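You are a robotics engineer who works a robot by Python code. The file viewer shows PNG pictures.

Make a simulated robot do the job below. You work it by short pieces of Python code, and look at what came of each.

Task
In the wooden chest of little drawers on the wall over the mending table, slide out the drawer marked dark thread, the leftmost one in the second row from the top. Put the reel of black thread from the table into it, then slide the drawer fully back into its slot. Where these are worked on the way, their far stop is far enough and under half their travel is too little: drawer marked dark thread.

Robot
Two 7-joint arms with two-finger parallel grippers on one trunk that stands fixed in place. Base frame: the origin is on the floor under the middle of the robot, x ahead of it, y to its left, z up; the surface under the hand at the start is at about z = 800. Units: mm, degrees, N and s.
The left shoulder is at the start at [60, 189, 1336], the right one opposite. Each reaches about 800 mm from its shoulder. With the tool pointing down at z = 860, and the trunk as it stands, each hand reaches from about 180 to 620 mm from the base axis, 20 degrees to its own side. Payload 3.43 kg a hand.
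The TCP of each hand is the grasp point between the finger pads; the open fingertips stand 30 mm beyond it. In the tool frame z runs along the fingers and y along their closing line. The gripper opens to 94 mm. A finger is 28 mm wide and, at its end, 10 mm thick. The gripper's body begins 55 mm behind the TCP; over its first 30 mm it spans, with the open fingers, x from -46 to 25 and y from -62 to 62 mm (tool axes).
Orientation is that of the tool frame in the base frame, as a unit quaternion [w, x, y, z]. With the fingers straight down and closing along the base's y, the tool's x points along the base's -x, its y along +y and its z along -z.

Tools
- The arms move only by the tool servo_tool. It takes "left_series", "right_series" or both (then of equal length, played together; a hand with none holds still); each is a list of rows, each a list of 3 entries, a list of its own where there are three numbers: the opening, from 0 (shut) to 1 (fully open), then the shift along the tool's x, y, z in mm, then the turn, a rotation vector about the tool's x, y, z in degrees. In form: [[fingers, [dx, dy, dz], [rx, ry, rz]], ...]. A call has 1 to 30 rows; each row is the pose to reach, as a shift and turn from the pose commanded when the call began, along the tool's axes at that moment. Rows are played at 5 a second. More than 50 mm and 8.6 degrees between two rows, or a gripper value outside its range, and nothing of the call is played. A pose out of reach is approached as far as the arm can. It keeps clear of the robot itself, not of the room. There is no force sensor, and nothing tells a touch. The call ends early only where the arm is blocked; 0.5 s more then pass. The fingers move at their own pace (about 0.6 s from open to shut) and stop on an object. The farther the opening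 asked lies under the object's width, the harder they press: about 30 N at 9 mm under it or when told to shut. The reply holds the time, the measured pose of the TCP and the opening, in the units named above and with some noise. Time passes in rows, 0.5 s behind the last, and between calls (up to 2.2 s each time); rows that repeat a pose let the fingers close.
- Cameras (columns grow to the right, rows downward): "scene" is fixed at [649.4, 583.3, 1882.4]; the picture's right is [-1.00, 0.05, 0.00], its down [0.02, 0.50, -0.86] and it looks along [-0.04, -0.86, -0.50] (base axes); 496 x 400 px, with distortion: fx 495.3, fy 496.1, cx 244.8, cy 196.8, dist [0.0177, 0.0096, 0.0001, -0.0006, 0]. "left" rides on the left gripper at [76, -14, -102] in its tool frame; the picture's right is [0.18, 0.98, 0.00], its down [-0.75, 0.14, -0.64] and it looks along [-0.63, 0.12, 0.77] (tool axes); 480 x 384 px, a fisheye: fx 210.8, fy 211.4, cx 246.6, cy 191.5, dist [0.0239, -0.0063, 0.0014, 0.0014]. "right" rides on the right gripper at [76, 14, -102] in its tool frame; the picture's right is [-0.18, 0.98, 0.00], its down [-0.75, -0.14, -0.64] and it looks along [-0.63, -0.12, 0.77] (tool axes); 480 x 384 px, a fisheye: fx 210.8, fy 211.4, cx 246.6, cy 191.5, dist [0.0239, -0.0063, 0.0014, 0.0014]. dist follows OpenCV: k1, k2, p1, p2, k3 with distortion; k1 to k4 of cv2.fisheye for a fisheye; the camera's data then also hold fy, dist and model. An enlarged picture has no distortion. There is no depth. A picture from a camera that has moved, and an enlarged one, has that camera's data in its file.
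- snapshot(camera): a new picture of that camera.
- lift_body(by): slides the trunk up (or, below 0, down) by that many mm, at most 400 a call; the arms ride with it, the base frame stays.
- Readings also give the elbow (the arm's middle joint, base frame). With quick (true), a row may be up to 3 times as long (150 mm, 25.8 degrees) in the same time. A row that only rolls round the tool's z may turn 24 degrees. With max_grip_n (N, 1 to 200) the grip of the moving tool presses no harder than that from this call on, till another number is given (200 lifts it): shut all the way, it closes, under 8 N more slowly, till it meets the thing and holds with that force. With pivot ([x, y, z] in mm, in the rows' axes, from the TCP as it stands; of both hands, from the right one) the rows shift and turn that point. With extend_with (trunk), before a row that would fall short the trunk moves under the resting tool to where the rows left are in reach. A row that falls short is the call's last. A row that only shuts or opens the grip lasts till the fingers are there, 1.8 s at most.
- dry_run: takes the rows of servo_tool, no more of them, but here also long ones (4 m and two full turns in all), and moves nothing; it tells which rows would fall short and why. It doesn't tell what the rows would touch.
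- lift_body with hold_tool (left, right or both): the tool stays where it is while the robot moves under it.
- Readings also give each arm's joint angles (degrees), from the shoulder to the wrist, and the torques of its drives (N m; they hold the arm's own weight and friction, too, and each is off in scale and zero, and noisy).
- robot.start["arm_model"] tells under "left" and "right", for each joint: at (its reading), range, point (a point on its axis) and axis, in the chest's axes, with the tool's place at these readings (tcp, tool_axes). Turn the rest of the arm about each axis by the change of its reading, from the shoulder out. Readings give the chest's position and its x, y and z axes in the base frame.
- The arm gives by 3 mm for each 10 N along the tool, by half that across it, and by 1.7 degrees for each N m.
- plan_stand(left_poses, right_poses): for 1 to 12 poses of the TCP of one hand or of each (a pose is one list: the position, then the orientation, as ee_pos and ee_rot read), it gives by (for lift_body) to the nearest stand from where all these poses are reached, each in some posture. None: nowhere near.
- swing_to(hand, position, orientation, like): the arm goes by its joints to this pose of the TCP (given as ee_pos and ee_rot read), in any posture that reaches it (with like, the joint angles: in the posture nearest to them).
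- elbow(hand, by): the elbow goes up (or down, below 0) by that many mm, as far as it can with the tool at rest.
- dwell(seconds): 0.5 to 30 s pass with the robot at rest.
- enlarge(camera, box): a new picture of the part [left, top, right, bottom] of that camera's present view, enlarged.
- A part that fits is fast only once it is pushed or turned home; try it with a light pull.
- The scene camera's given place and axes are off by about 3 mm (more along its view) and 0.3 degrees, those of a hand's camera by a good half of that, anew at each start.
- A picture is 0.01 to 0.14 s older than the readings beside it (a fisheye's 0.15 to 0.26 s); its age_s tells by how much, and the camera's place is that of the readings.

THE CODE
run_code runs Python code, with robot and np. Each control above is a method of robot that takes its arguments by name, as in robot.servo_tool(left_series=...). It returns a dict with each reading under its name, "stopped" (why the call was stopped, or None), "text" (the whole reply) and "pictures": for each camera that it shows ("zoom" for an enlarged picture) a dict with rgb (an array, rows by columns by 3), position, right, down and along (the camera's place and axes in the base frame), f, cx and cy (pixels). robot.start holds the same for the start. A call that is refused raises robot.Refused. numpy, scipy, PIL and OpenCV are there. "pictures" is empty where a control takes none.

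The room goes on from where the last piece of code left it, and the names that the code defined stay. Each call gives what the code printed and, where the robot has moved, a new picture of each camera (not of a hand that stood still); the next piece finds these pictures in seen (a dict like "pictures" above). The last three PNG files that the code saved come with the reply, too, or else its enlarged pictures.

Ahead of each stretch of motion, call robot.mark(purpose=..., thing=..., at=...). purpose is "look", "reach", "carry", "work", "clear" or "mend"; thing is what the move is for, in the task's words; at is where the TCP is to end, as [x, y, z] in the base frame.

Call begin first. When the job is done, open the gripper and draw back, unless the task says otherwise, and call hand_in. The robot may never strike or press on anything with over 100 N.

Request:
begin()

```text
The code runs in /workdir/runs/start0.
time_s: 0.0
left_ee_pos: [394.3, 188.8, 1305.9]
left_ee_rot: [0.0, -0.001, 1.0, 0.0]
left_width: 94.0
left_joint angles: [0.0, 12.7, -4.0, 117.1, 0.0, 54.2, 0.0]
left_joint torques: [0.24, -5.7, -4.75, -4.96, 0.02, -0.08, -0.08]
left_elbow: [153.6, 189.1, 1642.7]
right_ee_pos: [395.2, -188.8, 1308.6]
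right_ee_rot: [-0.001, 0.0, 1.0, 0.0]
right_width: 93.9
right_joint angles: [0.0, 8.4, 4.4, 112.3, 0.0, 55.0, 0.0]
right_joint torques: [0.24, -5.52, -9.13, -6.08, 0.02, 0.02, 0.03]
right_elbow: [153.5, -187.4, 1640.9]
trunk travel left (down, up): [-908.0, 82.0]
chest position: [1.6, -0.0, 1336.5]
chest axes: [[1.0, 0.0, -0.0012], [0.0, 1.0, 0.0], [0.0012, 0.0, 1.0]]
at 0 s; pictures: scene, right, left
```

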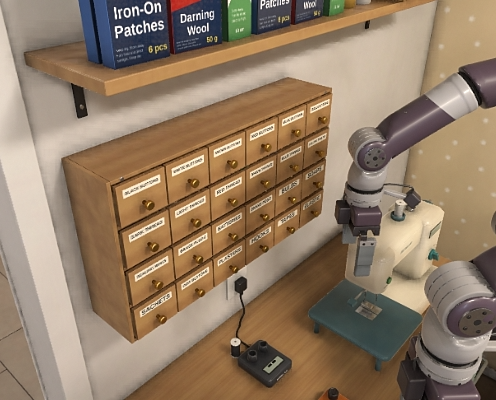

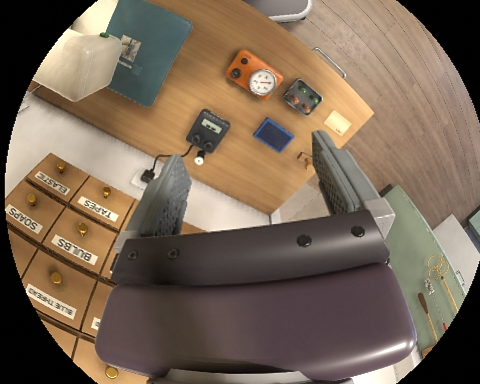

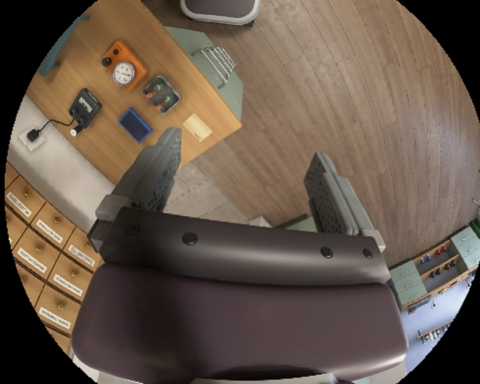

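```python
import numpy as np, cv2
from PIL import Image
print(robot.start.keys())
for k,v in robot.start['pictures'].items():
    print(k,{a:b for a,b in v.items() if a!='rgb'})
print(robot.start['arm_model'])
r=robot.enlarge(camera='scene',box=[90,150,230,350]); z1=r['pictures']['zoom']; print({a:b for a,b in z1.items() if a!='rgb'})
r=robot.enlarge(camera='scene',box=[210,310,310,400]); z2=r['pictures']['zoom']
r=robot.enlarge(camera='right',box=[160,110,250,190]); z3=r['pictures']['zoom']
```

```text
dict_keys(['stopped', 'text', 'time_s', 'left_ee_pos', 'left_ee_rot', 'left_width', 'left_joint angles', 'left_joint torques', 'left_elbow', 'right_ee_pos', 'right_ee_rot', 'right_width', 'right_joint angles', 'right_joint torques', 'right_elbow', 'trunk travel left (down, up)', 'chest position', 'chest axes', 'pictures', 'arm_model'])
scene {'position': array([ 649.4,  583.3, 1882.4]), 'right': array([-0.9989,  0.0479,  0.    ]), 'down': array([ 0.024 ,  0.5019, -0.8646]), 'along': array([-0.0414, -0.8636, -0.5024]), 'f': 495.3, 'cx': 244.8, 'cy': 196.8, 'fy': 496.1, 'dist': array([ 0.0177,  0.0096,  0.0001, -0.0006,  0.    ]), 'model': 'radial', 'age_s': 0.102}
right {'position': array([ 317.8, -174.3, 1410.3]), 'right': array([ 1.855e-01,  9.826e-01, -9.000e-04]), 'down': array([ 0.7549, -0.142 ,  0.6402]), 'along': array([ 0.6289, -0.1194, -0.7682]), 'f': 210.8, 'cx': 246.6, 'cy': 191.5, 'fy': 211.4, 'dist': array([ 0.0239, -0.0063,  0.0014,  0.0014]), 'model': 'fisheye', 'age_s': 0.185}
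left {'position': array([ 318.2,  174.3, 1409.6]), 'right': array([-0.1829,  0.9831, -0.0011]), 'down': array([0.7537, 0.1409, 0.642 ]), 'along': array([ 0.6313,  0.1166, -0.7667]), 'f': 210.8, 'cx': 246.6, 'cy': 191.5, 'fy': 211.4, 'dist': array([ 0.0239, -0.0063,  0.0014,  0.0014]), 'model': 'fisheye', 'age_s': 0.169}
{'left': {'at': [0.01, 12.73, -4.01, 117.06, -0.04, 54.19, 0.01], 'range': [[-129.0, 129.0], [-18.0, 155.0], [-26.0, 95.0], [2.0, 147.0], [-164.0, 164.0], [-115.0, 55.0], [-172.0, 172.0]], 'point': [[58.6, 188.8, -99.5], [58.4, 188.8, 0.5], [93.2, 188.8, 155.4], [151.4, 188.9, 307.1], [241.9, 188.9, 284.7], [391.3, 188.9, 177.4], [391.4, 189.0, 107.4]], 'axis': [[-0.0012, 0.0, 1.0], [-0.0003, 1.0, 0.0], [-0.0003, 1.0, 0.0], [-0.0003, 1.0, 0.0], [-0.812, -0.0002, 0.5837], [0.0002, 1.0, 0.0006], [-0.0017, -0.0006, 1.0]], 'slides': [False, False, False, False, False, False, False], 'tcp': [391.6, 189.0, -27.6], 'tool_axes': [[-1.0, -0.0001, -0.0017], [-0.0001, 1.0, 0.0006], [0.0017, 0.0006, -1.0]]}, 'right': {'at': [0.0, 8.35, 4.36, 112.33, 0.0, 54.96, 0.0], 'range': [[-129.0, 129.0], [-18.0, 155.0], [-26.0, 95.0], [2.0, 147.0], [-164.0, 164.0], [-115.0, 55.0], [-172.0, 172.0]], 'point': [[58.6, -188.8, -99.5], [58.4, -188.8, 0.5], [81.3, -188.8, 157.6], [149.9, -188.8, 304.9], [240.7, -188.8, 283.7], [391.4, -188.8, 178.2], [391.5, -188.8, 108.2]], 'axis': [[0.0012, 0.0, -1.0], [0.0001, 1.0, 0.0], [0.0001, 1.0, 0.0], [0.0001, 1.0, 0.0], [0.8194, 0.0, -0.5733], [0.0, 1.0, 0.0], [0.0012, 0.0, -1.0]], 'slides': [False, False, False, False, False, False, False], 'tcp': [391.7, -188.9, -26.8], 'tool_axes': [[-1.0, 0.0, -0.0012], [0.0, 1.0, 0.0], [0.0012, 0.0, -1.0]]}}
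{'position': array([ 649.4,  583.3, 1882.4]), 'right': array([-0.9989,  0.0479,  0.    ]), 'down': array([ 0.024 ,  0.5019, -0.8646]), 'along': array([-0.0414, -0.8636, -0.5024]), 'f': 979.4, 'cx': 415.2, 'cy': 92.3, 'age_s': 0.102}
at 0 s; pictures: 002_zoom.png, 003_zoom.png, 004_zoom.png
```

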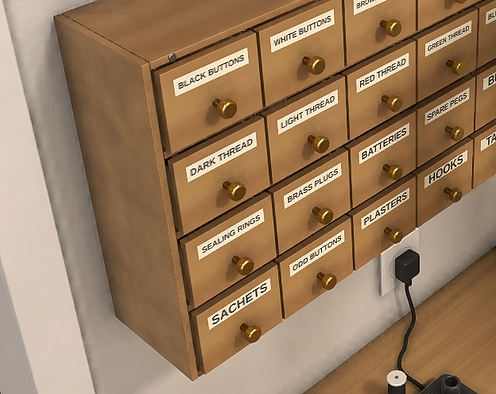

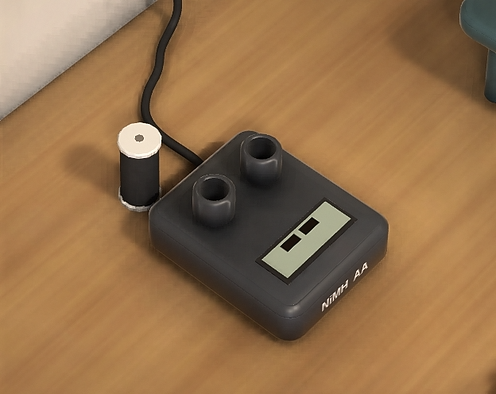

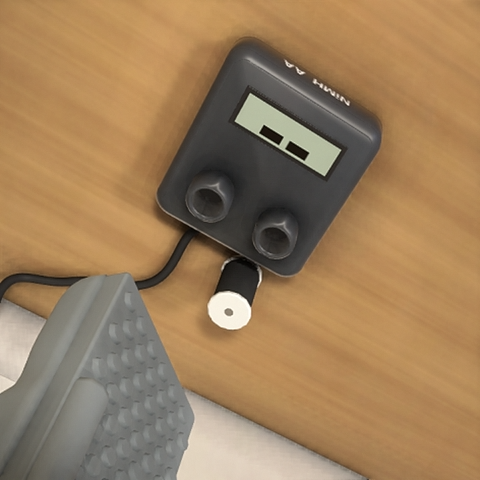

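```python
from scipy.spatial.transform import Rotation as Rot
def ray(c,u,v):
    m=c.get('model',None)
    fy=c.get('fy',c['f'])
    if m=='fisheye':
        K=np.array([[c['f'],0,c['cx']],[0,fy,c['cy']],[0,0,1.]])
        x=(u-c['cx'])/c['f']; y=(v-c['cy'])/fy
        td=np.hypot(x,y); k=c['dist']; t=td
        for _ in range(30):
            t=td/(1+k[0]*t**2+k[1]*t**4+k[2]*t**6+k[3]*t**8)
        d=np.array([x/td*np.sin(t),y/td*np.sin(t),np.cos(t)])
    elif m=='radial':
        K=np.array([[c['f'],0,c['cx']],[0,fy,c['cy']],[0,0,1.]])
        p=cv2.undistortPoints(np.array([[[u,v]]],float),K,np.array(c['dist']))[0,0]
        d=np.array([p[0],p[1],1.])
    else:
        d=np.array([(u-c['cx'])/c['f'],(v-c['cy'])/fy,1.])
    w=d[0]*np.array(c['right'])+d[1]*np.array(c['down'])+d[2]*np.array(c['along'])
    return np.array(c['position'],float),w/np.linalg.norm(w)
def proj(c,P):
    P=np.array(P,float)-c['position']
    x,y,z=P@c['right'],P@c['down'],P@c['along']
    m=c.get('model',None); fy=c.get('fy',c['f'])
    if m=='fisheye':
        r=np.hypot(x,y); t=np.arctan2(r,z); k=c['dist']
        td=t*(1+k[0]*t**2+k[1]*t**4+k[2]*t**6+k[3]*t**8)
        return np.array([c['cx']+c['f']*td*x/r,c['cy']+fy*td*y/r])
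    if m=='radial':
        k=c['dist']; a,b=x/z,y/z; r2=a*a+b*b; s=1+k[0]*r2+k[1]*r2*r2
        return np.array([c['cx']+c['f']*(a*s+2*k[2]*a*b+k[3]*(r2+2*a*a)),c['cy']+fy*(b*s+k[2]*(r2+2*b*b)+2*k[3]*a*b)])
    return np.array([c['cx']+c['f']*x/z,c['cy']+fy*y/z])
def tri(*rays):
    A=np.zeros((3,3));b=np.zeros(3)
    for o,d in rays:
        M=np.eye(3)-np.outer(d,d);A+=M;b+=M@o
    P=np.linalg.solve(A,b)
    return P,[round(float(np.linalg.norm(np.cross(P-o,d))),2) for o,d in rays]
def onplane(r,p0,n):
    o,d=r; n=np.array(n,float); return o+d*((np.array(p0)-o)@n)/(d@n)
def onz(r,z): return onplane(r,[0,0,z],[0,0,1])
def info(c): return {a:(np.round(b,4) if not isinstance(b,str) else b) for a,b in c.items() if a!='rgb'}
np.set_printoptions(precision=2,suppress=True)
print(info(z2)); print(info(z3))
print('reel top',tri(ray(z2,139,138),ray(z3,228.5,311.5)))
print('charger tube1',tri(ray(z2,213,188),ray(z3,274,241)))
print('charger tube2',tri(ray(z2,260,148),ray(z3,206,203)))
S0=robot.start['pictures']
r=robot.enlarge(camera='left',box=[0,160,120,350]); z4=r['pictures']['zoom']
r=robot.enlarge(camera='right',box=[0,140,160,384]); z5=r['pictures']['zoom']
r=robot.enlarge(camera='left',box=[50,90,120,160]); z6=r['pictures']['zoom']
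```

```text
{'position': array([ 649.4,  583.3, 1882.4]), 'right': array([-1.  ,  0.05,  0.  ]), 'down': array([ 0.02,  0.5 , -0.86]), 'along': array([-0.04, -0.86, -0.5 ]), 'f': np.float64(2186.4), 'cx': np.float64(180.9), 'cy': np.float64(-498.2), 'age_s': np.float64(0.102)}
{'position': array([ 317.8, -174.3, 1410.3]), 'right': array([ 0.19,  0.98, -0.  ]), 'down': array([ 0.75, -0.14,  0.64]), 'along': array([ 0.63, -0.12, -0.77]), 'f': np.float64(1013.8), 'cx': np.float64(462.7), 'cy': np.float64(460.6), 'age_s': np.float64(0.185)}
reel top (array([ 625.82, -386.27,  859.21]), [4.89, 4.89])
charger tube1 (array([ 582.44, -341.86,  862.25]), [4.75, 4.75])
charger tube2 (array([ 551.78, -373.57,  861.16]), [4.4, 4.4])
at 0 s; pictures: 005_zoom.png, 006_zoom.png, 007_zoom.png
```

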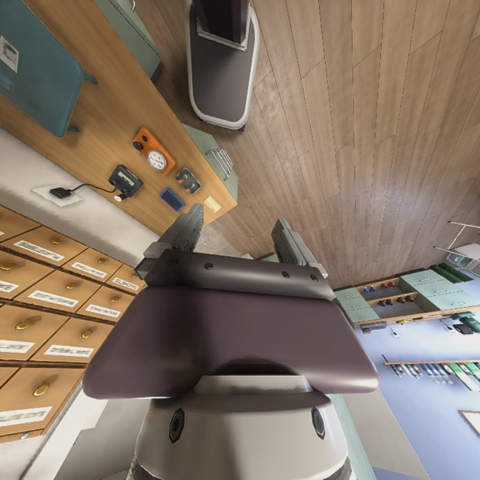

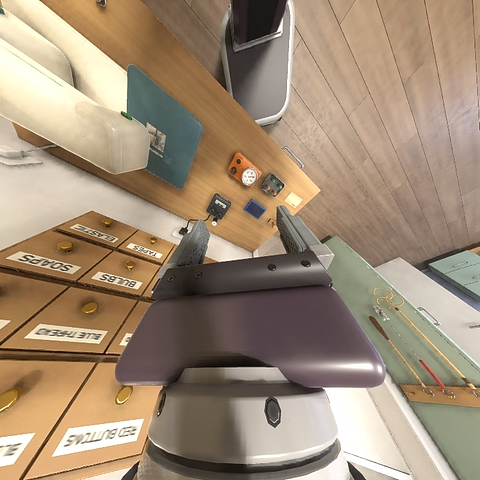

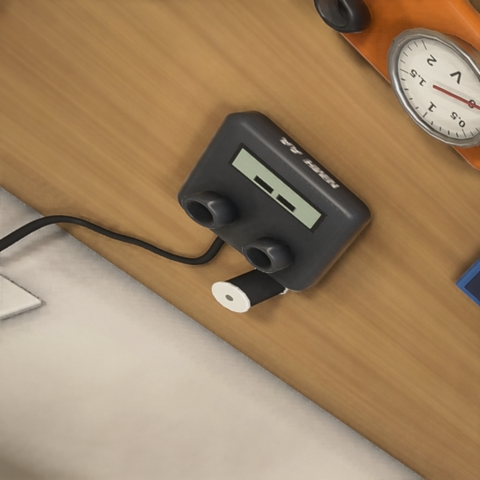

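```python
print('reel top',tri(ray(z2,139,138),ray(z3,228.5,311.5),ray(z6,230.5,298)))
print('reel top hands',tri(ray(z3,228.5,311.5),ray(z6,230.5,298)))
print('reel top sc-left',tri(ray(z2,139,138),ray(z6,230.5,298)))
r=robot.enlarge(camera='left',box=[10,190,100,280]); z7=r['pictures']['zoom']
r=robot.enlarge(camera='left',box=[20,250,100,330]); z8=r['pictures']['zoom']
r=robot.enlarge(camera='right',box=[20,150,130,260]); z9=r['pictures']['zoom']
```

```text
reel top (array([ 626.18, -387.05,  855.73]), [6.29, 3.72, 2.64])
reel top hands (array([ 624.26, -384.04,  854.97]), [0.43, 0.43])
reel top sc-left (array([ 628.81, -395.06,  849.88]), [4.02, 4.02])
at 0 s; pictures: 008_zoom.png, 009_zoom.png, 010_zoom.png
```

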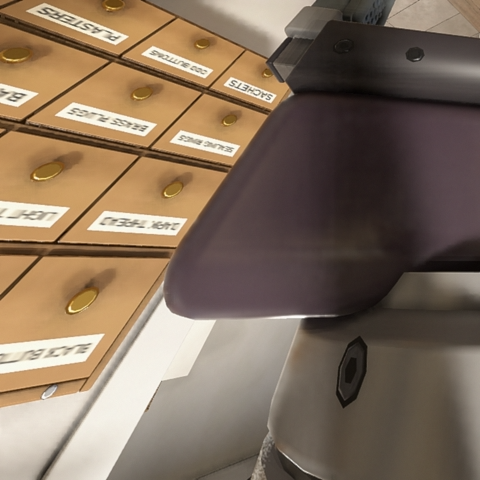

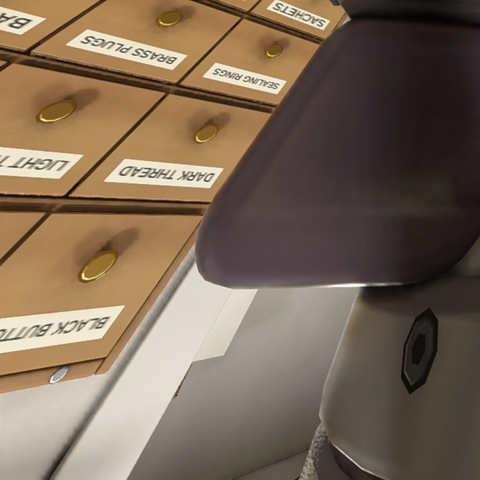

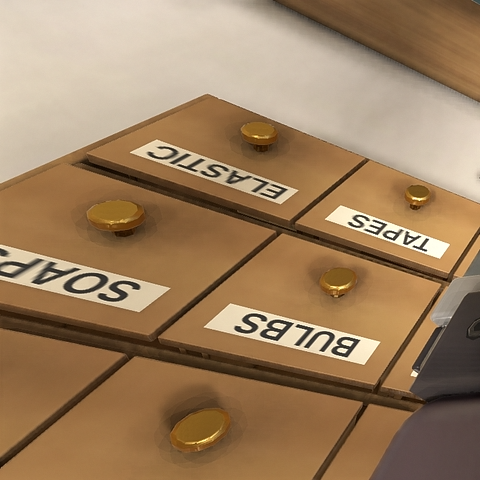

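```python
r=robot.enlarge(camera='scene',box=[105,170,215,280]); za=r['pictures']['zoom']
r=robot.enlarge(camera='scene',box=[115,235,235,345]); zb=r['pictures']['zoom']
r=robot.enlarge(camera='scene',box=[215,100,345,280]); zc=r['pictures']['zoom']
```

```text
at 0 s; pictures: 011_zoom.png, 012_zoom.png, 013_zoom.png
```

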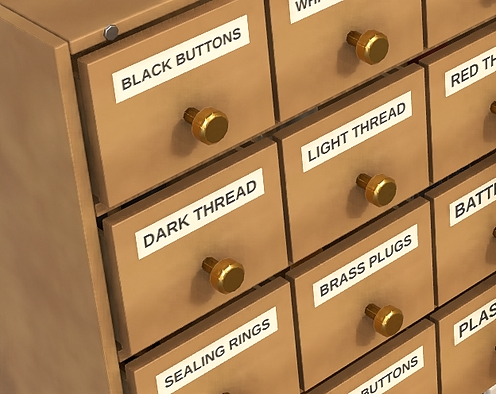

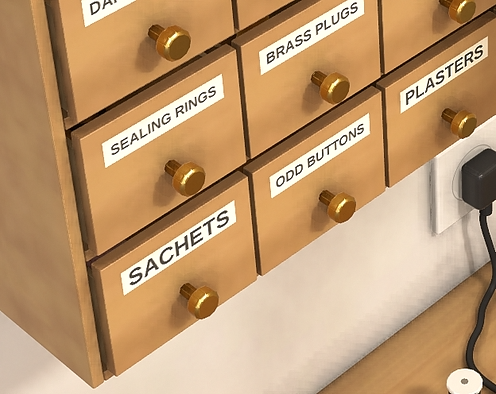

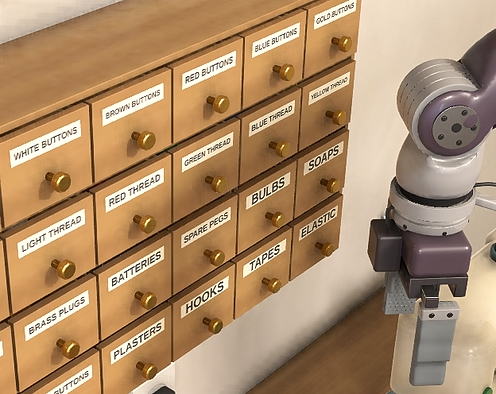

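```python
K={}
for n,rs in dict(black=[ray(za,214,128),ray(z8,99,265)],dark=[ray(za,231,278),ray(z8,206,134)],light=[ray(za,384,192),ray(z8,57,112)],brass=[ray(za,392,322),ray(z8,169,18)],seal=[ray(zb,192,180),ray(z8,274,49)],
  elastic=[ray(zc,329,249),ray(z9,259,130)],tapes=[ray(zc,275,286),ray(z9,417,191)],soaps=[ray(zc,336,186),ray(z9,114,212)],bulbs=[ray(zc,279,221),ray(z9,338,279)],blue=[ray(zc,283,149),ray(z9,199,428)]).items():
    K[n],e=tri(*rs); print(n,K[n],e)
P=np.array(list(K.values()))[:,:2]
c=P.mean(0);u,s,vt=np.linalg.svd(P-c);print(vt,s,np.degrees(np.arctan2(vt[0,1],vt[0,0])),(P-c)@vt[1])
```

```text
black [ 778.9  -164.16 1432.53] [1.47, 1.47]
dark [ 778.66 -163.96 1342.64] [1.61, 1.61]
light [ 703.3  -241.18 1342.27] [1.7, 1.7]
brass [ 703.05 -242.81 1250.85] [2.16, 2.16]
seal [ 779.46 -166.92 1249.89] [2.63, 2.63]
elastic [ 399.2  -539.13 1164.49] [5.86, 5.86]
tapes [ 475.08 -465.41 1162.07] [5.72, 5.72]
soaps [ 398.66 -542.01 1252.45] [5.06, 5.06]
bulbs [ 476.37 -465.86 1251.58] [4.56, 4.56]
blue [ 477.36 -469.24 1341.34] [4.5, 4.5]
[[-0.71 -0.7 ]
 [ 0.7  -0.71]] [695.37   4.81] -135.27682574265984 [-1.25 -1.56  0.27  1.26  1.1  -2.01 -1.   -0.35  0.22  3.33]
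at 0 s; pictures: none, as the robot has not moved
```

```python
r=robot.enlarge(camera='scene',box=[320,170,430,285]); zg=r['pictures']['zoom']
r=robot.enlarge(camera='scene',box=[10,20,190,200]); zs=r['pictures']['zoom']
r=robot.enlarge(camera='scene',box=[290,170,470,390]); zm=r['pictures']['zoom']
```

```text
at 0 s; pictures: 014_zoom.png, 015_zoom.png, 016_zoom.png
```

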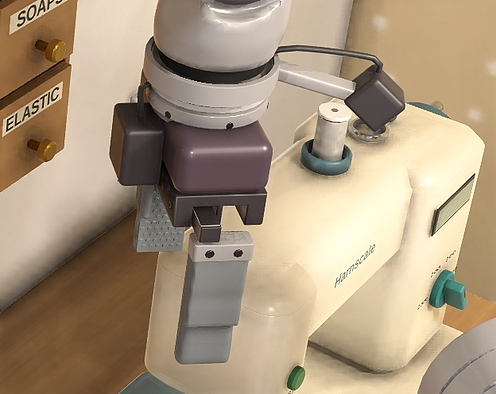

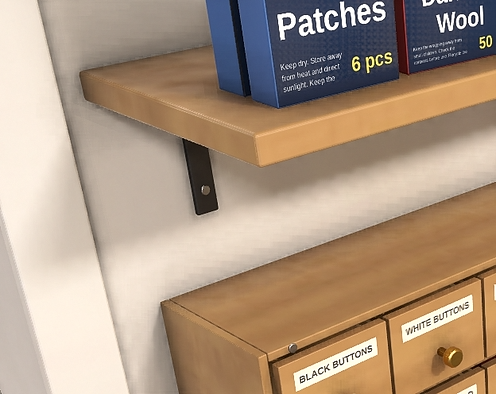

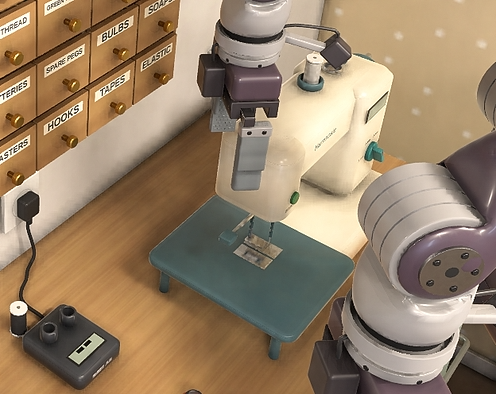

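```python
print('tip proj',proj(zg,[395.2-14,-188.8+57,1278.6]),proj(zg,[395.2+14,-188.8+57,1278.6]),proj(zg,[395.2,-188.8+47,1278.6]))
tcp=np.array([395.2,-188.8,1308.6])
for nm,uv,y in [('tipL',(177,363),57),('tipR',(229,361),57),('stepL',(185,326),62),('stepR',(238,324),62),('fingtopL',(190,250),62),('fingtopR',(252,247),62),('railbotL',(174,227),50),('railbotR',(264,223),50),('railtop',(174,196),50),('box bot',(118,185),22),('box bot',(158,185),22),('box top',(118,128),22),('cam',(375,100),14),('camlow',(375,128),25),('camR',(405,105),25),('ringR',(277,90),0),('ringL',(145,90),0)]:
    print(nm,onplane(ray(zg,*uv),tcp+[0,y,0],[0,1,0])-tcp)
t=np.array([0.7106,0.7036,0]); n=np.array([-0.7036,0.7106,0]); ez=np.array([0,0,1.])
def W(P): P=np.array(P); return np.array([P@t,P@n,P[2]])
def B(a,b,c): return a*t+b*n+c*ez
for k,v in K.items(): print(k,W(v))
print('reel',W([624.3,-384,855]))
# drawer front corners: dark label corners
for nm,a,b in [('lab tl',(135,233),(208,188)),('lab tr',(262,168),(104,181)),('lab br',(264,196),(123,159)),('lab bl',(139,265),(223,168))]:
    p,e=tri(ray(za,*a),ray(z8,*b)); print(nm,W(p),e)
```

```text
tip proj [227.96 377.94] [177.35 379.53] [198.12 367.01]
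tipL [ 15.46  57.   -18.39]
tipR [-13.1   57.   -18.12]
stepL [15.63 62.   10.8 ]
stepR [-12.88  62.    11.07]
fingtopL [18.7  62.   60.37]
fingtopR [-13.69  62.    61.17]
railbotL [24.9  50.   66.72]
railbotR [-22.52  50.    67.68]
railtop [27.06 50.   86.18]
box bot [49.29 22.   75.29]
box bot [27.7  22.   74.61]
box top [ 52.66  22.   110.96]
cam [-84.92  14.   119.35]
camlow [-82.94  25.   108.82]
camR [-96.47  25.   122.46]
ringR [-36.79   0.   118.67]
ringL [ 34.48   0.   120.65]
black [ 437.98 -664.69 1432.53]
dark [ 437.95 -664.38 1342.64]
light [ 330.08 -666.22 1342.27]
brass [ 328.74 -667.21 1250.85]
seal [ 436.44 -667.04 1249.89]
elastic [ -95.66 -663.99 1164.49]
tapes [  10.13 -664.99 1162.07]
soaps [ -98.07 -665.65 1252.45]
bulbs [  10.73 -666.21 1251.58]
blue [   9.05 -669.31 1341.34]
reel [ 173.45 -712.13  855.  ]
lab tl [ 477.61 -683.77 1382.21] [1.13, 1.13]
lab tr [ 397.82 -683.58 1382.27] [1.67, 1.67]
lab br [ 397.44 -683.83 1365.73] [0.56, 0.56]
lab bl [ 478.39 -682.18 1365.19] [0.17, 0.17]
at 0 s; pictures: none, as the robot has not moved
```

```python
from scipy.optimize import least_squares
def corr(c,p):
    R=Rot.from_rotvec(np.radians(p[3:6])).as_matrix()
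    d=dict(c); d['position']=np.array(c['position'])+p[:3]
    for k in ('right','down','along'): d[k]=R@np.array(c[k])
    return d
# observations: (cam idx, picture, uv)
obs={
'black':[(0,za,214,128),(1,z8,99,265)],'dark':[(0,za,231,278),(1,z8,206,134)],'light':[(0,za,384,192),(1,z8,57,112)],'brass':[(0,za,392,322),(1,z8,169,18)],'seal':[(0,zb,192,180),(1,z8,274,49)],
'elastic':[(0,zc,329,249),(2,z9,259,130)],'tapes':[(0,zc,275,286),(2,z9,417,191)],'soaps':[(0,zc,336,186),(2,z9,114,212)],'bulbs':[(0,zc,279,221),(2,z9,338,279)],'blue':[(0,zc,283,149),(2,z9,199,428)],
'reel':[(0,z2,139,138),(2,z3,228.5,311.5),(1,z6,230.5,298)],
'tube1':[(0,z2,213,188),(2,z3,274,241),(1,z6,258,257)],'tube2':[(0,z2,260,148),(2,z3,206,203),(1,z6,199,212)],
'lcdA':[(0,z2,262,262),(2,z3,342,149),(1,z6,321,214)],'lcdB':[(0,z2,326,202),(2,z3,251,91),(1,z6,244,147)],
'ltl':[(0,za,135,233),(1,z8,222,168)],
}
del obs['ltl']; del obs['lcdA']; del obs['lcdB']
names=list(obs)
grid=dict(black=(0,0),dark=(0,1),light=(1,1),brass=(1,2),seal=(0,2),elastic=(5,3),tapes=(4,3),soaps=(5,2),bulbs=(4,2),blue=(4,1))
free=[k for k in names if k not in grid]
def unpack(x):
    cams=x[:18].reshape(3,6); o=x[18:21]; a,dx,dz=x[21:24]
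    tt=np.array([np.cos(a),np.sin(a),0]); pts={k:o-tt*dx*g[0]-ez*dz*(g[1]-1) for k,g in grid.items()}
    for i,k in enumerate(free): pts[k]=x[24+3*i:27+3*i]
    return cams,pts
def res(x):
    cams,pts=unpack(x); r=[]
    for k in names:
        for ci,c,u,v in obs[k]:
            o,d=ray(corr(c,cams[ci]),u,v); w=pts[k]-o
            r+=list(np.cross(w,d)/0.8)
    for P,uv in [([395.2-14,-188.8+57,1278.6],(229,361)),([395.2+14,-188.8+57,1278.6],(177,363))]:
        o,d=ray(corr(zg,cams[0]),*uv); r+=list(np.cross(np.array(P)-o,d)/2.0)
    r+=list(cams[0,:3]/3)+list(cams[0,3:]/0.3)+list(cams[1:,:3].ravel()/2)+list(cams[1:,3:].ravel()/0.25)
    return np.array(r)
x0=np.r_[np.zeros(18),K['dark'],0.78,107,90,np.concatenate([tri(*[ray(c,u,v) for _,c,u,v in obs[k]])[0] for k in free])]
s=least_squares(res,x0); cams,pts=unpack(s.x)
print(cams, s.x[18:24],np.degrees(s.x[21]),np.sqrt(np.mean(s.fun**2)))
a=s.x[21]; t=np.array([np.cos(a),np.sin(a),0]); n=np.array([-np.sin(a),np.cos(a),0])
for k in pts: print(k,pts[k],W(pts[k]))
```

```text
[[-0.4   0.7  -0.2   0.44 -0.13 -0.08]
 [ 1.79  0.22 -1.25  0.19 -0.06  0.12]
 [ 0.17 -0.09  0.05  0.1  -0.18  0.02]] [ 777.87 -159.25 1339.22    0.78  106.77   90.17] 44.888976651893415 0.5146686454835953
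black [ 777.87 -159.25 1429.39] [ 438.72 -661.79 1429.39]
dark [ 777.87 -159.25 1339.22] [ 438.72 -661.79 1339.22]
light [ 702.23 -234.59 1339.22] [ 331.95 -661.79 1339.22]
brass [ 702.23 -234.59 1249.05] [ 331.95 -661.79 1249.05]
seal [ 777.87 -159.25 1249.05] [ 438.72 -661.79 1249.05]
elastic [ 399.67 -535.99 1158.89] [ -95.11 -661.79 1158.89]
tapes [ 475.31 -460.64 1158.89] [  11.65 -661.79 1158.89]
soaps [ 399.67 -535.99 1249.05] [ -95.11 -661.79 1249.05]
bulbs [ 475.31 -460.64 1249.05] [  11.65 -661.79 1249.05]
blue [ 475.31 -460.64 1339.22] [  11.65 -661.79 1339.22]
reel [ 629.55 -385.11  849.17] [ 174.24 -717.14  849.17]
tube1 [ 585.54 -341.21  851.1 ] [ 174.04 -654.97  851.1 ]
tube2 [ 554.83 -373.4   849.71] [ 129.56 -656.11  849.71]
at 0 s; pictures: none, as the robot has not moved
```

```python
def sr(c,u,v): return ray(corr(c,cams[0]),u,v)
def lr(c,u,v): return ray(corr(c,cams[1]),u,v)
def rr(c,u,v): return ray(corr(c,cams[2]),u,v)
for nm,a_,b_ in [('lab tl',(135,233),(208,188)),('lab tr',(262,168),(104,181)),('lab br',(264,196),(123,159)),('lab bl',(139,265),(223,168))]:
    p,e=tri(sr(za,*a_),lr(z8,*b_)); print(nm,W(p),e)
nf=-680.5
def onn(r,b): return W(onplane(r,B(0,b,0),n))
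def ont(r,a): return W(onplane(r,B(a,0,0),t))
for nm,uv in [('dark TL',(111,223)),('dark TR',(277,143)),('dark BR',(288,265)),('dark BL',(130,356)),('black TL',(87,65)),('knob base',(209,265))]:
    print(nm,onn(sr(za,*uv),nf))
print('chest front top left',onn(sr(zs,265,355),nf-8), onn(sr(za,67,39),nf-8))
print('chest front bot left',onn(sr(zb,93,387),nf-8))
tl=onn(sr(zs,265,355),nf-8)
print('chest back top left',ont(sr(zs,161,302),tl[0]),W(onz(sr(zs,161,302),tl[2])))
print('back bottom',ont(sr(z1,114,318),tl[0]))
nw=ont(sr(zs,161,302),tl[0])[1]
sb=onn(sr(zs,79,72),nw); print('shelf back top',sb,'back bot',onn(sr(zs,84,99),nw))
print('shelf front top',W(onz(sr(zs,254,133),sb[2])),ont(sr(zs,258,166),sb[0]))
# reel size
print('reel top L/R',W(onz(sr(z2,117,139),849.2)),W(onz(sr(z2,161,139),849.2)))
print('reel top L/R',W(onz(rr(z3,207,311),849.2)),W(onz(rr(z3,251,311),849.2)))
o,d=sr(z2,139,211); print('reel bottom front',[ (z,W(onz((o,d),z))) for z in (795,800,805)])
for uv in [(247,35),(384,124),(292,279),(153,207)]: print('charger',W(onz(rr(z3,*uv),825)))
for uv in [(148,222),(247,130),(389,220),(293,325)]: print('charger sc',W(onz(sr(z2,*uv),825)))
for uv in [(190,230),(160,277),(100,284),(20,278)]: print('cable',W(onz(rr(z3,*uv),808)))
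print('machine head',W(tri(sr(zg,176,262),rr(S0['right'],100,40))[0]))
print('table corner',onz(lr(S0['left'],241,125),800),W(onz(lr(S0['left'],241,125),800)))
for uv in [(192,26),(150,106)]: print('machine table',W(onz(rr(S0['right'],*uv),860)),onz(rr(S0['right'],*uv),860))
for uv in [(122,38),(105,85),(75,101),(70,30)]: print('machine head',W(onz(rr(S0['right'],*uv),1050)),onz(rr(S0['right'],*uv),1050))
```

```text
lab tl [ 478.33 -680.61 1379.41] [0.6, 0.6]
lab tr [ 399.14 -679.41 1379.31] [0.03, 0.03]
lab br [ 398.86 -679.59 1362.9 ] [1.2, 1.2]
lab bl [ 479.21 -678.99 1362.51] [1.63, 1.63]
dark TL [ 491.05 -680.5  1391.26]
dark TR [ 387.15 -680.5  1388.58]
dark BR [ 387.55 -680.5  1310.42]
dark BL [ 491.98 -680.5  1309.96]
black TL [ 490.77 -680.5  1479.08]
knob base [ 438.16 -680.5  1337.71]
chest front top left [ 495.15 -688.5  1489.19] [ 494.12 -688.5  1491.1 ]
chest front bot left [ 502.26 -688.5  1124.55]
chest back top left [ 495.15 -837.99 1483.97] [ 500.09 -827.59 1489.19]
back bottom [ 495.15 -846.94 1103.59]
shelf back top [ 520.02 -837.99 1677.78] back bot [ 520.83 -837.99 1658.33]
shelf front top [ 517.73 -621.4  1677.78] [ 520.02 -618.71 1658.13]
reel top L/R [ 183.65 -726.66  849.2 ] [ 165.27 -706.39  849.2 ]
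reel top L/R [ 162.31 -724.57  849.2 ] [ 185.63 -708.61  849.2 ]
reel bottom front [(795, array([ 181.42, -710.84,  795.  ])), (800, array([ 184.59, -707.78,  800.  ])), (805, array([ 187.77, -704.71,  805.  ]))]
charger [ 106.18 -564.68  825.  ]
charger [ 195.67 -564.72  825.  ]
charger [ 200.3 -687.1  825. ]
charger [ 104.72 -690.93  825.  ]
charger sc [ 202.98 -682.55  825.  ]
charger sc [ 106.24 -686.3   825.  ]
charger sc [ 103.02 -574.58  825.  ]
charger sc [ 201.59 -568.74  825.  ]
cable [ 131.17 -702.4   808.  ]
cable [ 129.18 -745.75  808.  ]
cable [  97.91 -773.65  808.  ]
cable [  51.78 -799.66  808.  ]
machine head [ -16.69 -450.82 1193.2 ]
table corner [565.06 204.44 800.  ] [ 544.62 -253.94  800.  ]
machine table [ -32.02 -379.77  860.  ] [ 245.34 -291.65  860.  ]
machine table [ -34.19 -624.05  860.  ] [ 416.19 -466.25  860.  ]
machine head [ -90.62 -437.51 1050.  ] [ 244.56 -373.92 1050.  ]
machine head [ -91.09 -532.59 1050.  ] [ 311.33 -441.61 1050.  ]
machine head [-155.29 -596.22 1050.  ] [ 310.76 -532.   1050.  ]
machine head [-213.94 -461.16 1050.  ] [ 173.89 -477.71 1050.  ]
at 0 s; pictures: none, as the robot has not moved
```

```python
AM=robot.start['arm_model']['right']
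AT=np.array(AM['at']);RNG=np.array(AM['range']);PT=np.array(AM['point']);AX=np.array(AM['axis']);AX=AX/np.linalg.norm(AX,axis=1)[:,None]
TCP0=np.array(AM['tcp']);R0=np.array(AM['tool_axes']).T
CH=np.array([1.6,0,1336.5])
def fk(q,ch=None,allp=False):
    ch=CH if ch is None else ch
    R=np.eye(3);p=np.zeros(3);js=[]
    for i in range(7):
        js.append(R@PT[i]+p+ch)
        Ri=Rot.from_rotvec(AX[i]*np.radians(q[i]-AT[i])).as_matrix()
        p=p+R@(PT[i]-Ri@PT[i]);R=R@Ri
    P=R@TCP0+p+ch
    return (P,R@R0,js) if allp else (P,R@R0)
def ik(P,R,q0,ch=None):
    def f(q):
        p,r=fk(q,ch); return np.r_[p-P,300*Rot.from_matrix(r@R.T).as_rotvec(),0.02*(q[2]-0.45*(q[3]-20)*0.3),0.002*(q-q0)]
    s=least_squares(f,np.clip(q0,RNG[:,0]+.01,RNG[:,1]-.01),bounds=(RNG[:,0],RNG[:,1]))
    return s.x,round(float(np.linalg.norm(s.fun[:6])),2)
def ori(az,tilt,roll):
    # az: azimuth of fingers, tilt from straight down, roll about tool z (0: camera below)
    a=np.radians(az);th=np.radians(tilt)
    z=np.array([np.sin(th)*np.cos(a),np.sin(th)*np.sin(a),-np.cos(th)])
    y=np.array([-np.sin(a),np.cos(a),0]);x=np.cross(y,z)
    return np.c_[x,y,z]@Rot.from_rotvec([0,0,np.radians(roll)]).as_matrix()
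def quat(R):
    q=Rot.from_matrix(R).as_quat(); return [q[3],q[0],q[1],q[2]]
def q2R(q): return Rot.from_quat([q[1],q[2],q[3],q[0]]).as_matrix()
def wd(P,R,ch=None):
    ch=CH if ch is None else ch
    return round(float(np.linalg.norm(P-205*R[:,2]-(PT[1]+ch))),1)
knob=B(438.7,-666,1339.2)
for az in (-45,-38,-32,-25):
  R=ori(az,90,90)
  for T in (-40,0,110):
    P=knob-22*R[:,2]+n*abs(T)
    print(az,T,wd(P,R),ik(P,R,np.array([-15,40,20,60,60,-50,30.])),ik(P,R,np.array([-15,40,20,60,-110,50,-160.])))
CHU=CH+[0,0,80]
print('place')
for az,th,roll,q0 in [(3,38,0,[0,60,10,40,0,45,0]),(-5,40,0,[0,60,10,40,0,45,0]),(-16,45,180,[0,60,10,40,150,-45,20]),(-16,42,180,[0,60,10,40,150,-45,20]),(-25,47,180,[0,60,10,40,150,-45,20]),(-8,40,180,[0,60,10,40,-10,45,-170])]:
    R=ori(az,th,roll);h=np.array([np.cos(np.radians(az)),np.sin(np.radians(az)),0])
    for dz,bk in ((0,0),(85,20),(85,100)):
        P=B(447,-640,1358+dz)+(6-bk)*h-30*R[:,2]
        print(az,th,roll,dz,bk,wd(P,R,CHU),ik(P,R,np.array(q0,float),CHU))
print('pick')
for az,th,roll,q0 in [(-20,40,0,[20,100,10,40,0,0,0]),(-45,40,0,[20,100,10,40,-60,20,60]),(-45,45,180,[20,100,10,40,90,-25,90]),(-35,45,180,[20,100,10,40,90,-25,90])]:
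    R=ori(az,th,roll);h=np.array([np.cos(np.radians(az)),np.sin(np.radians(az)),0])
    for dz,bk in ((0,0),(60,60),(200,150)):
        P=B(174.2,-717,844+dz)+(6-bk)*h-30*R[:,2]
        print(az,th,roll,dz,bk,wd(P,R),ik(P,R,np.array(q0,float)))
```

```text
-45 -40 574.0 (array([-22.04,  69.42,   2.78,  39.88,  81.  , -68.78,  23.72]), 0.0) (array([ -18.33,   53.19,   46.73,    2.  ,  -95.78,   55.  , -166.81]), 51.53)
-45 0 590.7 (array([-18.47,  80.05,  -0.14,  21.48,  84.42, -64.01,  12.62]), 0.0) (array([ -15.92,   68.03,   27.77,    2.  ,  -94.2 ,   55.  , -171.18]), 35.8)
-45 110 550.7 (array([-28.77,  61.68,   4.72,  53.61,  81.76, -75.96,  30.98]), 0.0) (array([ -22.89,   35.95,   67.43,    2.  ,  -95.99,   55.  , -163.57]), 79.41)
-38 -40 549.4 (array([-20.76,  61.33,   4.81,  54.24,  72.99, -63.38,  34.38]), 0.0) (array([ -19.28,   50.05,   51.52,    2.  ,  -98.46,   55.  , -164.09]), 19.05)
-38 0 566.9 (array([-17.06,  66.71,   3.47,  44.69,  73.69, -58.66,  29.41]), 0.0) (array([ -16.86,   62.8 ,   35.34,    2.  ,  -97.  ,   55.  , -167.74]), 2.79)
-38 110 524.6 (array([-27.75,  55.35,   6.29,  64.92,  75.02, -70.7 ,  39.08]), 0.0) (array([ -23.94,   33.75,   70.82,    2.  ,  -98.49,   55.  , -161.48]), 47.53)
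-32 -40 529.9 (array([-19.31,  56.52,   6.01,  62.83,  65.18, -59.31,  42.22]), 0.0) (array([ -19.32,   43.73,   47.08,   22.68, -107.64,   55.  , -150.96]), 0.03)
-32 0 548.4 (array([-15.54,  61.06,   4.88,  54.72,  65.03, -54.46,  38.73]), 0.0) (array([ -15.54,   61.04,    4.9 ,   54.73, -114.97,   54.48, -141.26]), 0.0)
-32 110 503.6 (array([-26.51,  51.07,   7.36,  72.62,  68.13, -66.76,  45.55]), 0.0) (array([ -24.76,   31.77,   74.08,    2.  , -101.24,   55.  , -159.03]), 20.58)
-25 -40 509.7 (array([-17.22,  52.25,   7.08,  70.49,  54.83, -55.28,  51.08]), 0.0) (array([ -17.22,   50.36,   11.23,   67.7 , -124.87,   55.  , -129.44]), 0.01)
-25 0 529.5 (array([-13.38,  56.42,   6.04,  63.  ,  53.83, -50.27,  48.87]), 0.0) (array([ -13.39,   56.4 ,    6.06,   63.01, -126.18,   50.3 , -131.12]), 0.0)
-25 110 481.2 (array([-24.62,  47.  ,   8.38,  79.96,  58.86, -62.86,  52.99]), 0.0) (array([ -24.63,   26.04,   67.86,   23.88, -111.56,   55.  , -145.39]), 0.04)
place
3 38 0 0 0 585.3 (array([-4.39, 62.89,  1.33, 29.86, -1.14, 48.01,  1.86]), 0.0)
3 38 0 85 20 590.6 (array([ -4.43,  60.6 , -12.22,  38.21,  -1.06,  55.  ,   1.74]), 3.74)
3 38 0 85 100 516.7 (array([-4.68, 29.85,  6.57, 68.08, -1.68, 37.59,  2.66]), 0.0)
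-5 40 0 0 0 580.2 (array([ -6.44,  60.38,   2.07,  35.  , -10.62,  43.68,  16.54]), 0.0)
-5 40 0 85 20 585.3 (array([-6.85, 54.9 ,  0.79, 30.34, -9.26, 55.  , 14.48]), 0.0)
-5 40 0 85 100 513.0 (array([ -8.85,  29.54,   6.78,  69.41, -15.12,  36.13,  23.01]), 0.0)
-16 45 180 0 0 572.6 (array([ -9.71,  58.26,   2.93,  40.98, 151.21, -39.53,  41.78]), 0.0)
-16 45 180 85 20 577.4 (array([-10.62,  51.68,   2.37,  37.35, 155.42, -49.56,  36.05]), 0.0)
-16 45 180 85 100 511.8 (array([-14.95,  30.91,   6.86,  69.84, 143.52, -37.67,  53.33]), 0.0)
-16 42 180 0 0 582.1 (array([ -9.32,  61.99,   1.82,  33.19, 156.72, -46.36,  35.92]), 0.0)
-16 42 180 85 20 587.8 (array([-10.21,  57.25,   0.82,  26.6 , 159.65, -58.13,  31.18]), 0.0)
-16 42 180 85 100 522.1 (array([-14.41,  32.5 ,   6.32,  66.01, 149.37, -41.62,  47.45]), 0.0)
-25 47 180 0 0 579.9 (array([-12.22,  62.19,   2.15,  35.23, 142.51, -46.58,  55.19]), 0.0)
-25 47 180 85 20 585.6 (array([-13.46,  57.  ,   1.28,  29.48, 147.17, -56.98,  47.83]), 0.0)
-25 47 180 85 100 529.0 (array([-19.23,  35.95,   5.99,  63.31, 135.63, -46.8 ,  67.41]), 0.0)
-8 40 180 0 0 581.9 (array([  -7.16,   61.32,    1.84,   33.4 ,  -13.66,   45.33, -158.57]), 0.0)
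-8 40 180 85 20 587.2 (array([  -7.7 ,   60.87,  -11.72,   37.53,  -12.24,   55.  , -160.76]), 0.58)
-8 40 180 85 100 516.3 (array([ -10.32,   30.36,    6.61,   68.21,  -19.18,   37.92, -150.41]), 0.0)
pick
-20 40 0 0 0 554.1 (array([ 18.71,  97.3 ,   4.44,  51.92,   3.61, -13.61,  -2.54]), 0.0)
-20 40 0 60 60 471.0 (array([ 18.51,  78.09,   8.72,  83.15,   1.96, -29.91,  -0.57]), 0.0)
-20 40 0 200 150 327.4 (array([ 18.06,  46.8 ,  13.58, 119.27,   1.98, -39.59,  -0.06]), 0.0)
-45 40 0 0 0 569.8 (array([ 11.34, 101.18,   3.51,  42.59, -95.65,  21.  , 123.06]), 0.0)
-45 40 0 60 60 496.8 (array([   6.87,   80.59,    7.84,   74.87, -123.53,   28.45,  158.01]), 0.0)
-45 40 0 200 150 378.3 (array([  -1.99,   49.79,   12.22,  107.53, -121.79,   33.58,  166.03]), 0.0)
-45 45 180 0 0 567.3 (array([ 10.33, 102.16,   3.59,  44.39,  69.36, -25.46, 138.69]), 0.0)
-45 45 180 60 60 494.0 (array([  5.62,  82.2 ,   7.86,  75.87,  51.47, -35.  , 164.32]), 0.0)
-45 45 180 200 150 373.1 (array([ -3.76,  51.69,  12.29, 108.83,  54.93, -40.51, 171.61]), 0.0)
-35 45 180 0 0 556.6 (array([ 13.42,  99.48,   4.47,  50.52,  42.13, -22.82, 155.79]), 0.0)
-35 45 180 60 60 476.9 (array([ 10.22,  75.95,  18.45,  74.65,  30.92, -35.25, 172.  ]), 0.02)
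-35 45 180 200 150 340.4 (array([  3.35,  28.57,  50.88,  91.36,  37.69, -37.38, 172.  ]), 0.03)
at 0 s; pictures: none, as the robot has not moved
```

```python
cmd=[np.array(robot.start['right_ee_pos'],float),q2R(robot.start['right_ee_rot'])]
def rows_for(path,base=None):
    P0,Rb=cmd if base is None else base
    return [[float(g),[float(v) for v in Rb.T@(P-P0)],[float(v) for v in np.degrees(Rot.from_matrix(Rb.T@R).as_rotvec())]] for P,R,g in path]
def steps(path,base=None):
    P0,Rb=cmd if base is None else base; out=[]
    for P,R,g in path:
        out.append((round(float(np.linalg.norm(P-P0)),1),round(float(np.degrees(Rot.from_matrix(Rb.T@R).magnitude())),1))); P0,Rb=P,R
    return out
Rk=ori(-36,90,90)
tipk=B(438.7,-675,1339.2); Pk=tipk-30*Rk[:,2]
Ppre=Pk-55*Rk[:,2]
qpre,e=ik(Ppre,Rk,np.array([-15,40,20,60,60,-50,30.])); print(Pk,Ppre,qpre,e, ik(Pk,Rk,qpre))
path=[]
for s_ in np.linspace(0,1,21)[1:]:
    q=AT+(qpre-AT)*s_; P,R,js=fk(q,allp=True); path.append((P,R,1.0))
    print(round(s_,2),P,W(P+30*R[:,2]),R[:,2],js[3],W(P+R@[95,14,-110]))
print(steps(path))
r=robot.dry_run(right_series=rows_for(path)); print(r['text'])
```

```text
[ 762.91 -150.98 1339.2 ] [ 718.41 -118.65 1339.2 ] [-21.16  56.13   6.1   63.53  69.38 -63.85  40.55] 0.0 (array([-16.43,  64.48,   3.85,  48.93,  70.64, -57.14,  32.96]), 0.0)
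0.05 [ 427.06 -172.76 1306.7 ] [ 183.86 -424.98 1276.9 ] [ 0.1   0.05 -0.99] [ 164.31 -186.87 1637.21] [ 116.15 -339.63 1407.1 ]
0.1 [ 460.24 -157.2  1305.7 ] [ 221.4  -438.61 1276.46] [ 0.21  0.09 -0.97] [ 176.89 -184.47 1632.47] [ 145.58 -344.95 1396.05]
0.15 [ 492.56 -142.53 1306.51] [ 257.52 -452.37 1278.19] [ 0.3   0.13 -0.94] [ 189.19 -181.62 1627.21] [ 175.75 -350.38 1386.5 ]
0.2 [ 523.78 -129.06 1308.91] [ 291.77 -466.28 1281.81] [ 0.4   0.15 -0.9 ] [ 201.19 -178.34 1621.42] [ 206.29 -356.   1378.52]
0.25 [ 553.63 -117.02 1312.64] [ 323.75 -480.34 1287.03] [ 0.49  0.17 -0.85] [ 212.85 -174.63 1615.12] [ 236.83 -361.88 1372.08]
0.3 [ 581.88 -106.61 1317.41] [ 353.12 -494.52 1293.51] [ 0.58  0.18 -0.8 ] [ 224.15 -170.52 1608.32] [ 266.98 -368.09 1367.12]
0.35 [ 608.3   -97.98 1322.9 ] [ 379.58 -508.74 1300.9 ] [ 0.66  0.18 -0.73] [ 235.03 -166.02 1601.04] [ 296.39 -374.67 1363.55]
0.4 [ 632.69  -91.2  1328.81] [ 402.9  -522.92 1308.83] [ 0.73  0.17 -0.67] [ 245.49 -161.17 1593.27] [ 324.72 -381.62 1361.22]
0.45 [ 654.84  -86.32 1334.81] [ 422.9  -536.92 1316.93] [ 0.79  0.15 -0.6 ] [ 255.49 -155.98 1585.05] [ 351.63 -388.96 1359.94]
0.5 [ 674.6   -83.31 1340.59] [ 439.46 -550.58 1324.85] [ 0.84  0.11 -0.52] [ 265.01 -150.48 1576.38] [ 376.85 -396.64 1359.52]
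0.55 [ 691.8   -82.09 1345.86] [ 452.54 -563.72 1332.24] [ 0.89  0.07 -0.45] [ 274.01 -144.69 1567.29] [ 400.12 -404.61 1359.73]
0.6 [ 706.31  -82.53 1350.34] [ 462.12 -576.13 1338.8 ] [ 0.92  0.02 -0.38] [ 282.48 -138.65 1557.77] [ 421.23 -412.77 1360.33]
0.65 [ 718.03  -84.46 1353.82] [ 468.28 -587.57 1344.26] [ 0.95 -0.04 -0.32] [ 290.39 -132.38 1547.87] [ 440.   -421.02 1361.08]
0.7 [ 726.87  -87.67 1356.09] [ 471.11 -597.81 1348.39] [ 0.96 -0.11 -0.26] [ 297.73 -125.9  1537.58] [ 456.32 -429.22 1361.74]
0.75 [ 732.78  -91.92 1356.99] [ 470.78 -606.61 1351.01] [ 0.96 -0.19 -0.2 ] [ 304.48 -119.27 1526.94] [ 470.11 -437.2  1362.09]
0.8 [ 735.73  -96.92 1356.44] [ 467.49 -613.7  1352.  ] [ 0.95 -0.26 -0.15] [ 310.62 -112.49 1515.95] [ 481.34 -444.79 1361.93]
0.85 [ 735.73 -102.4  1354.36] [ 461.49 -618.87 1351.3 ] [ 0.93 -0.35 -0.1 ] [ 316.14 -105.62 1504.64] [ 490.02 -451.8  1361.09]
0.9 [ 732.79 -108.04 1350.76] [ 453.03 -621.88 1348.89] [ 0.9  -0.43 -0.06] [ 321.03  -98.67 1493.04] [ 496.22 -458.04 1359.42]
0.95 [ 726.99 -113.56 1345.68] [ 442.43 -622.55 1344.82] [ 0.86 -0.51 -0.03] [ 325.27  -91.69 1481.15] [ 500.04 -463.31 1356.81]
1.0 [ 718.41 -118.65 1339.2 ] [ 429.99 -620.69 1339.2 ] [ 0.81 -0.59 -0.  ] [ 328.87  -84.71 1469.01] [ 501.62 -467.42 1353.2 ]
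[(35.7, 7.4), (36.7, 7.2), (35.5, 7.3), (34.1, 7.3), (32.4, 7.3), (30.5, 7.4), (28.3, 7.4), (26.0, 7.4), (23.5, 7.4), (20.8, 7.3), (18.0, 7.3), (15.2, 7.3), (12.4, 7.3), (9.7, 7.2), (7.3, 7.2), (5.8, 7.1), (5.9, 7.0), (7.3, 6.9), (9.5, 6.8), (11.9, 6.7)]
every row is in reach
at 0 s; pictures: scene
```

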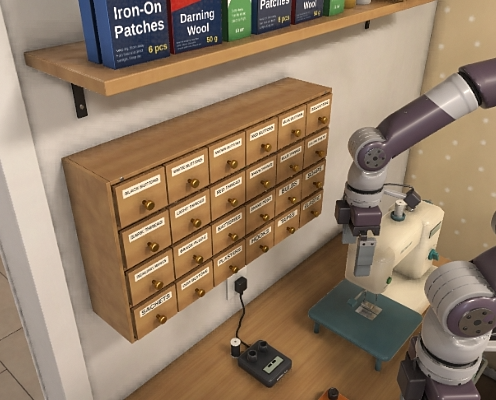

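```python
def prof(N,k=2):
    v=np.ones(N)
    for i in range(k): v[i]=v[N-1-i]=(i+1)/(k+1)
    return np.cumsum(v)/v.sum()
LOG=[]
def show(r):
    P=np.array(r['right_ee_pos']);R=q2R(r['right_ee_rot'])
    print('t',r['time_s'],'stopped',r['stopped'],'| TCP',P,'tipW',W(P+30*R[:,2]),'err',W(P-cmd[0]),'ang',np.degrees(Rot.from_matrix(R@cmd[1].T).as_rotvec()),'w',r['right_width'])
    print(' q',r['right_joint angles'],'tau',r['right_joint torques'],'chest',r['chest position'])
def go(path,**kw):
    r=robot.servo_tool(right_series=rows_for(path),**kw)
    cmd[0],cmd[1]=path[-1][0].copy(),path[-1][1].copy()
    LOG.append(r); show(r)
    if r['stopped']: print(r['text'])
    return r
Ppre=Pk-60*Rk[:,2]
qpre,e=ik(Ppre,Rk,qpre)
path=[]
for s_ in prof(21):
    P,R=fk(AT+(qpre-AT)*s_); path.append((P,R,1-0.5*s_))
path[-1]=(Ppre,Rk,0.5)
print(max(a for a,b in steps(path)),max(b for a,b in steps(path)))
test=path+[(Pk,Rk,.5),(Pk+55*n,Rk,0),(Pk+115*n,Rk,0)]
d=robot.dry_run(right_series=rows_for(test)); print(d['text'])
if 'every row is in reach' in d['text']:
    robot.mark(purpose='reach',thing='knob of the drawer marked dark thread',at=[float(v) for v in Pk])
    r=go(path)
```

```text
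38.3 7.8
every row is in reach
t 5.6 stopped None | TCP [ 712.7 -114.2 1340. ] tipW [ 429.22 -613.49 1340.09] err [-0.11  2.25  0.8 ] ang [-0.25 -0.04  0.25] w 47.4
 q [-21.7, 53.1, 8.8, 65.0, 68.9, -64.6, 41.6] tau [0.43, -11.4, -13.83, -7.11, -0.69, -1.05, 0.02] chest [1.3, 0.2, 1336.0]
at 6 s; pictures: scene, right
```

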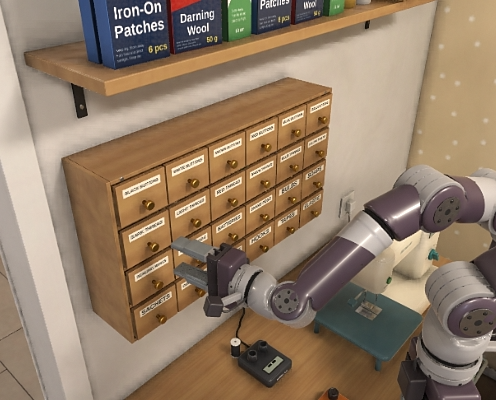

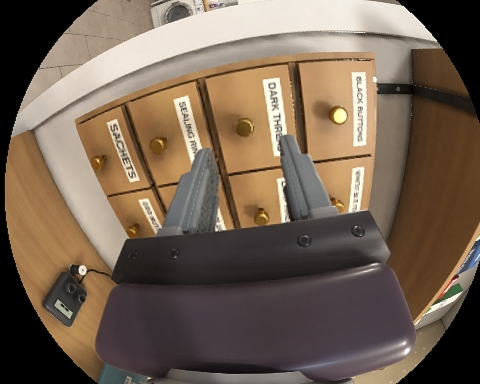

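```python
H1=seen['right']; print(info(H1))
r=robot.enlarge(camera='right',box=[195,70,305,180]); h1=r['pictures']['zoom']
r=robot.enlarge(camera='right',box=[120,50,380,240]); h2=r['pictures']['zoom']
r=robot.enlarge(camera='scene',box=[125,205,245,305]); s1=r['pictures']['zoom']
print(proj(h1,B(438.7,-661.8,1339.2)))
```

```text
{'position': array([ 673.5,    6.7, 1353.1]), 'right': array([-0.11, -0.15,  0.98]), 'down': array([-0.96, -0.24, -0.14]), 'along': array([ 0.25, -0.96, -0.12]), 'f': np.float64(210.8), 'cx': np.float64(246.6), 'cy': np.float64(191.5), 'fy': np.float64(211.4), 'dist': array([ 0.02, -0.01,  0.  ,  0.  ]), 'model': 'fisheye', 'age_s': np.float64(0.159)}
[222.91 273.01]
at 6 s; pictures: 022_zoom.png, 023_zoom.png, 024_zoom.png
```

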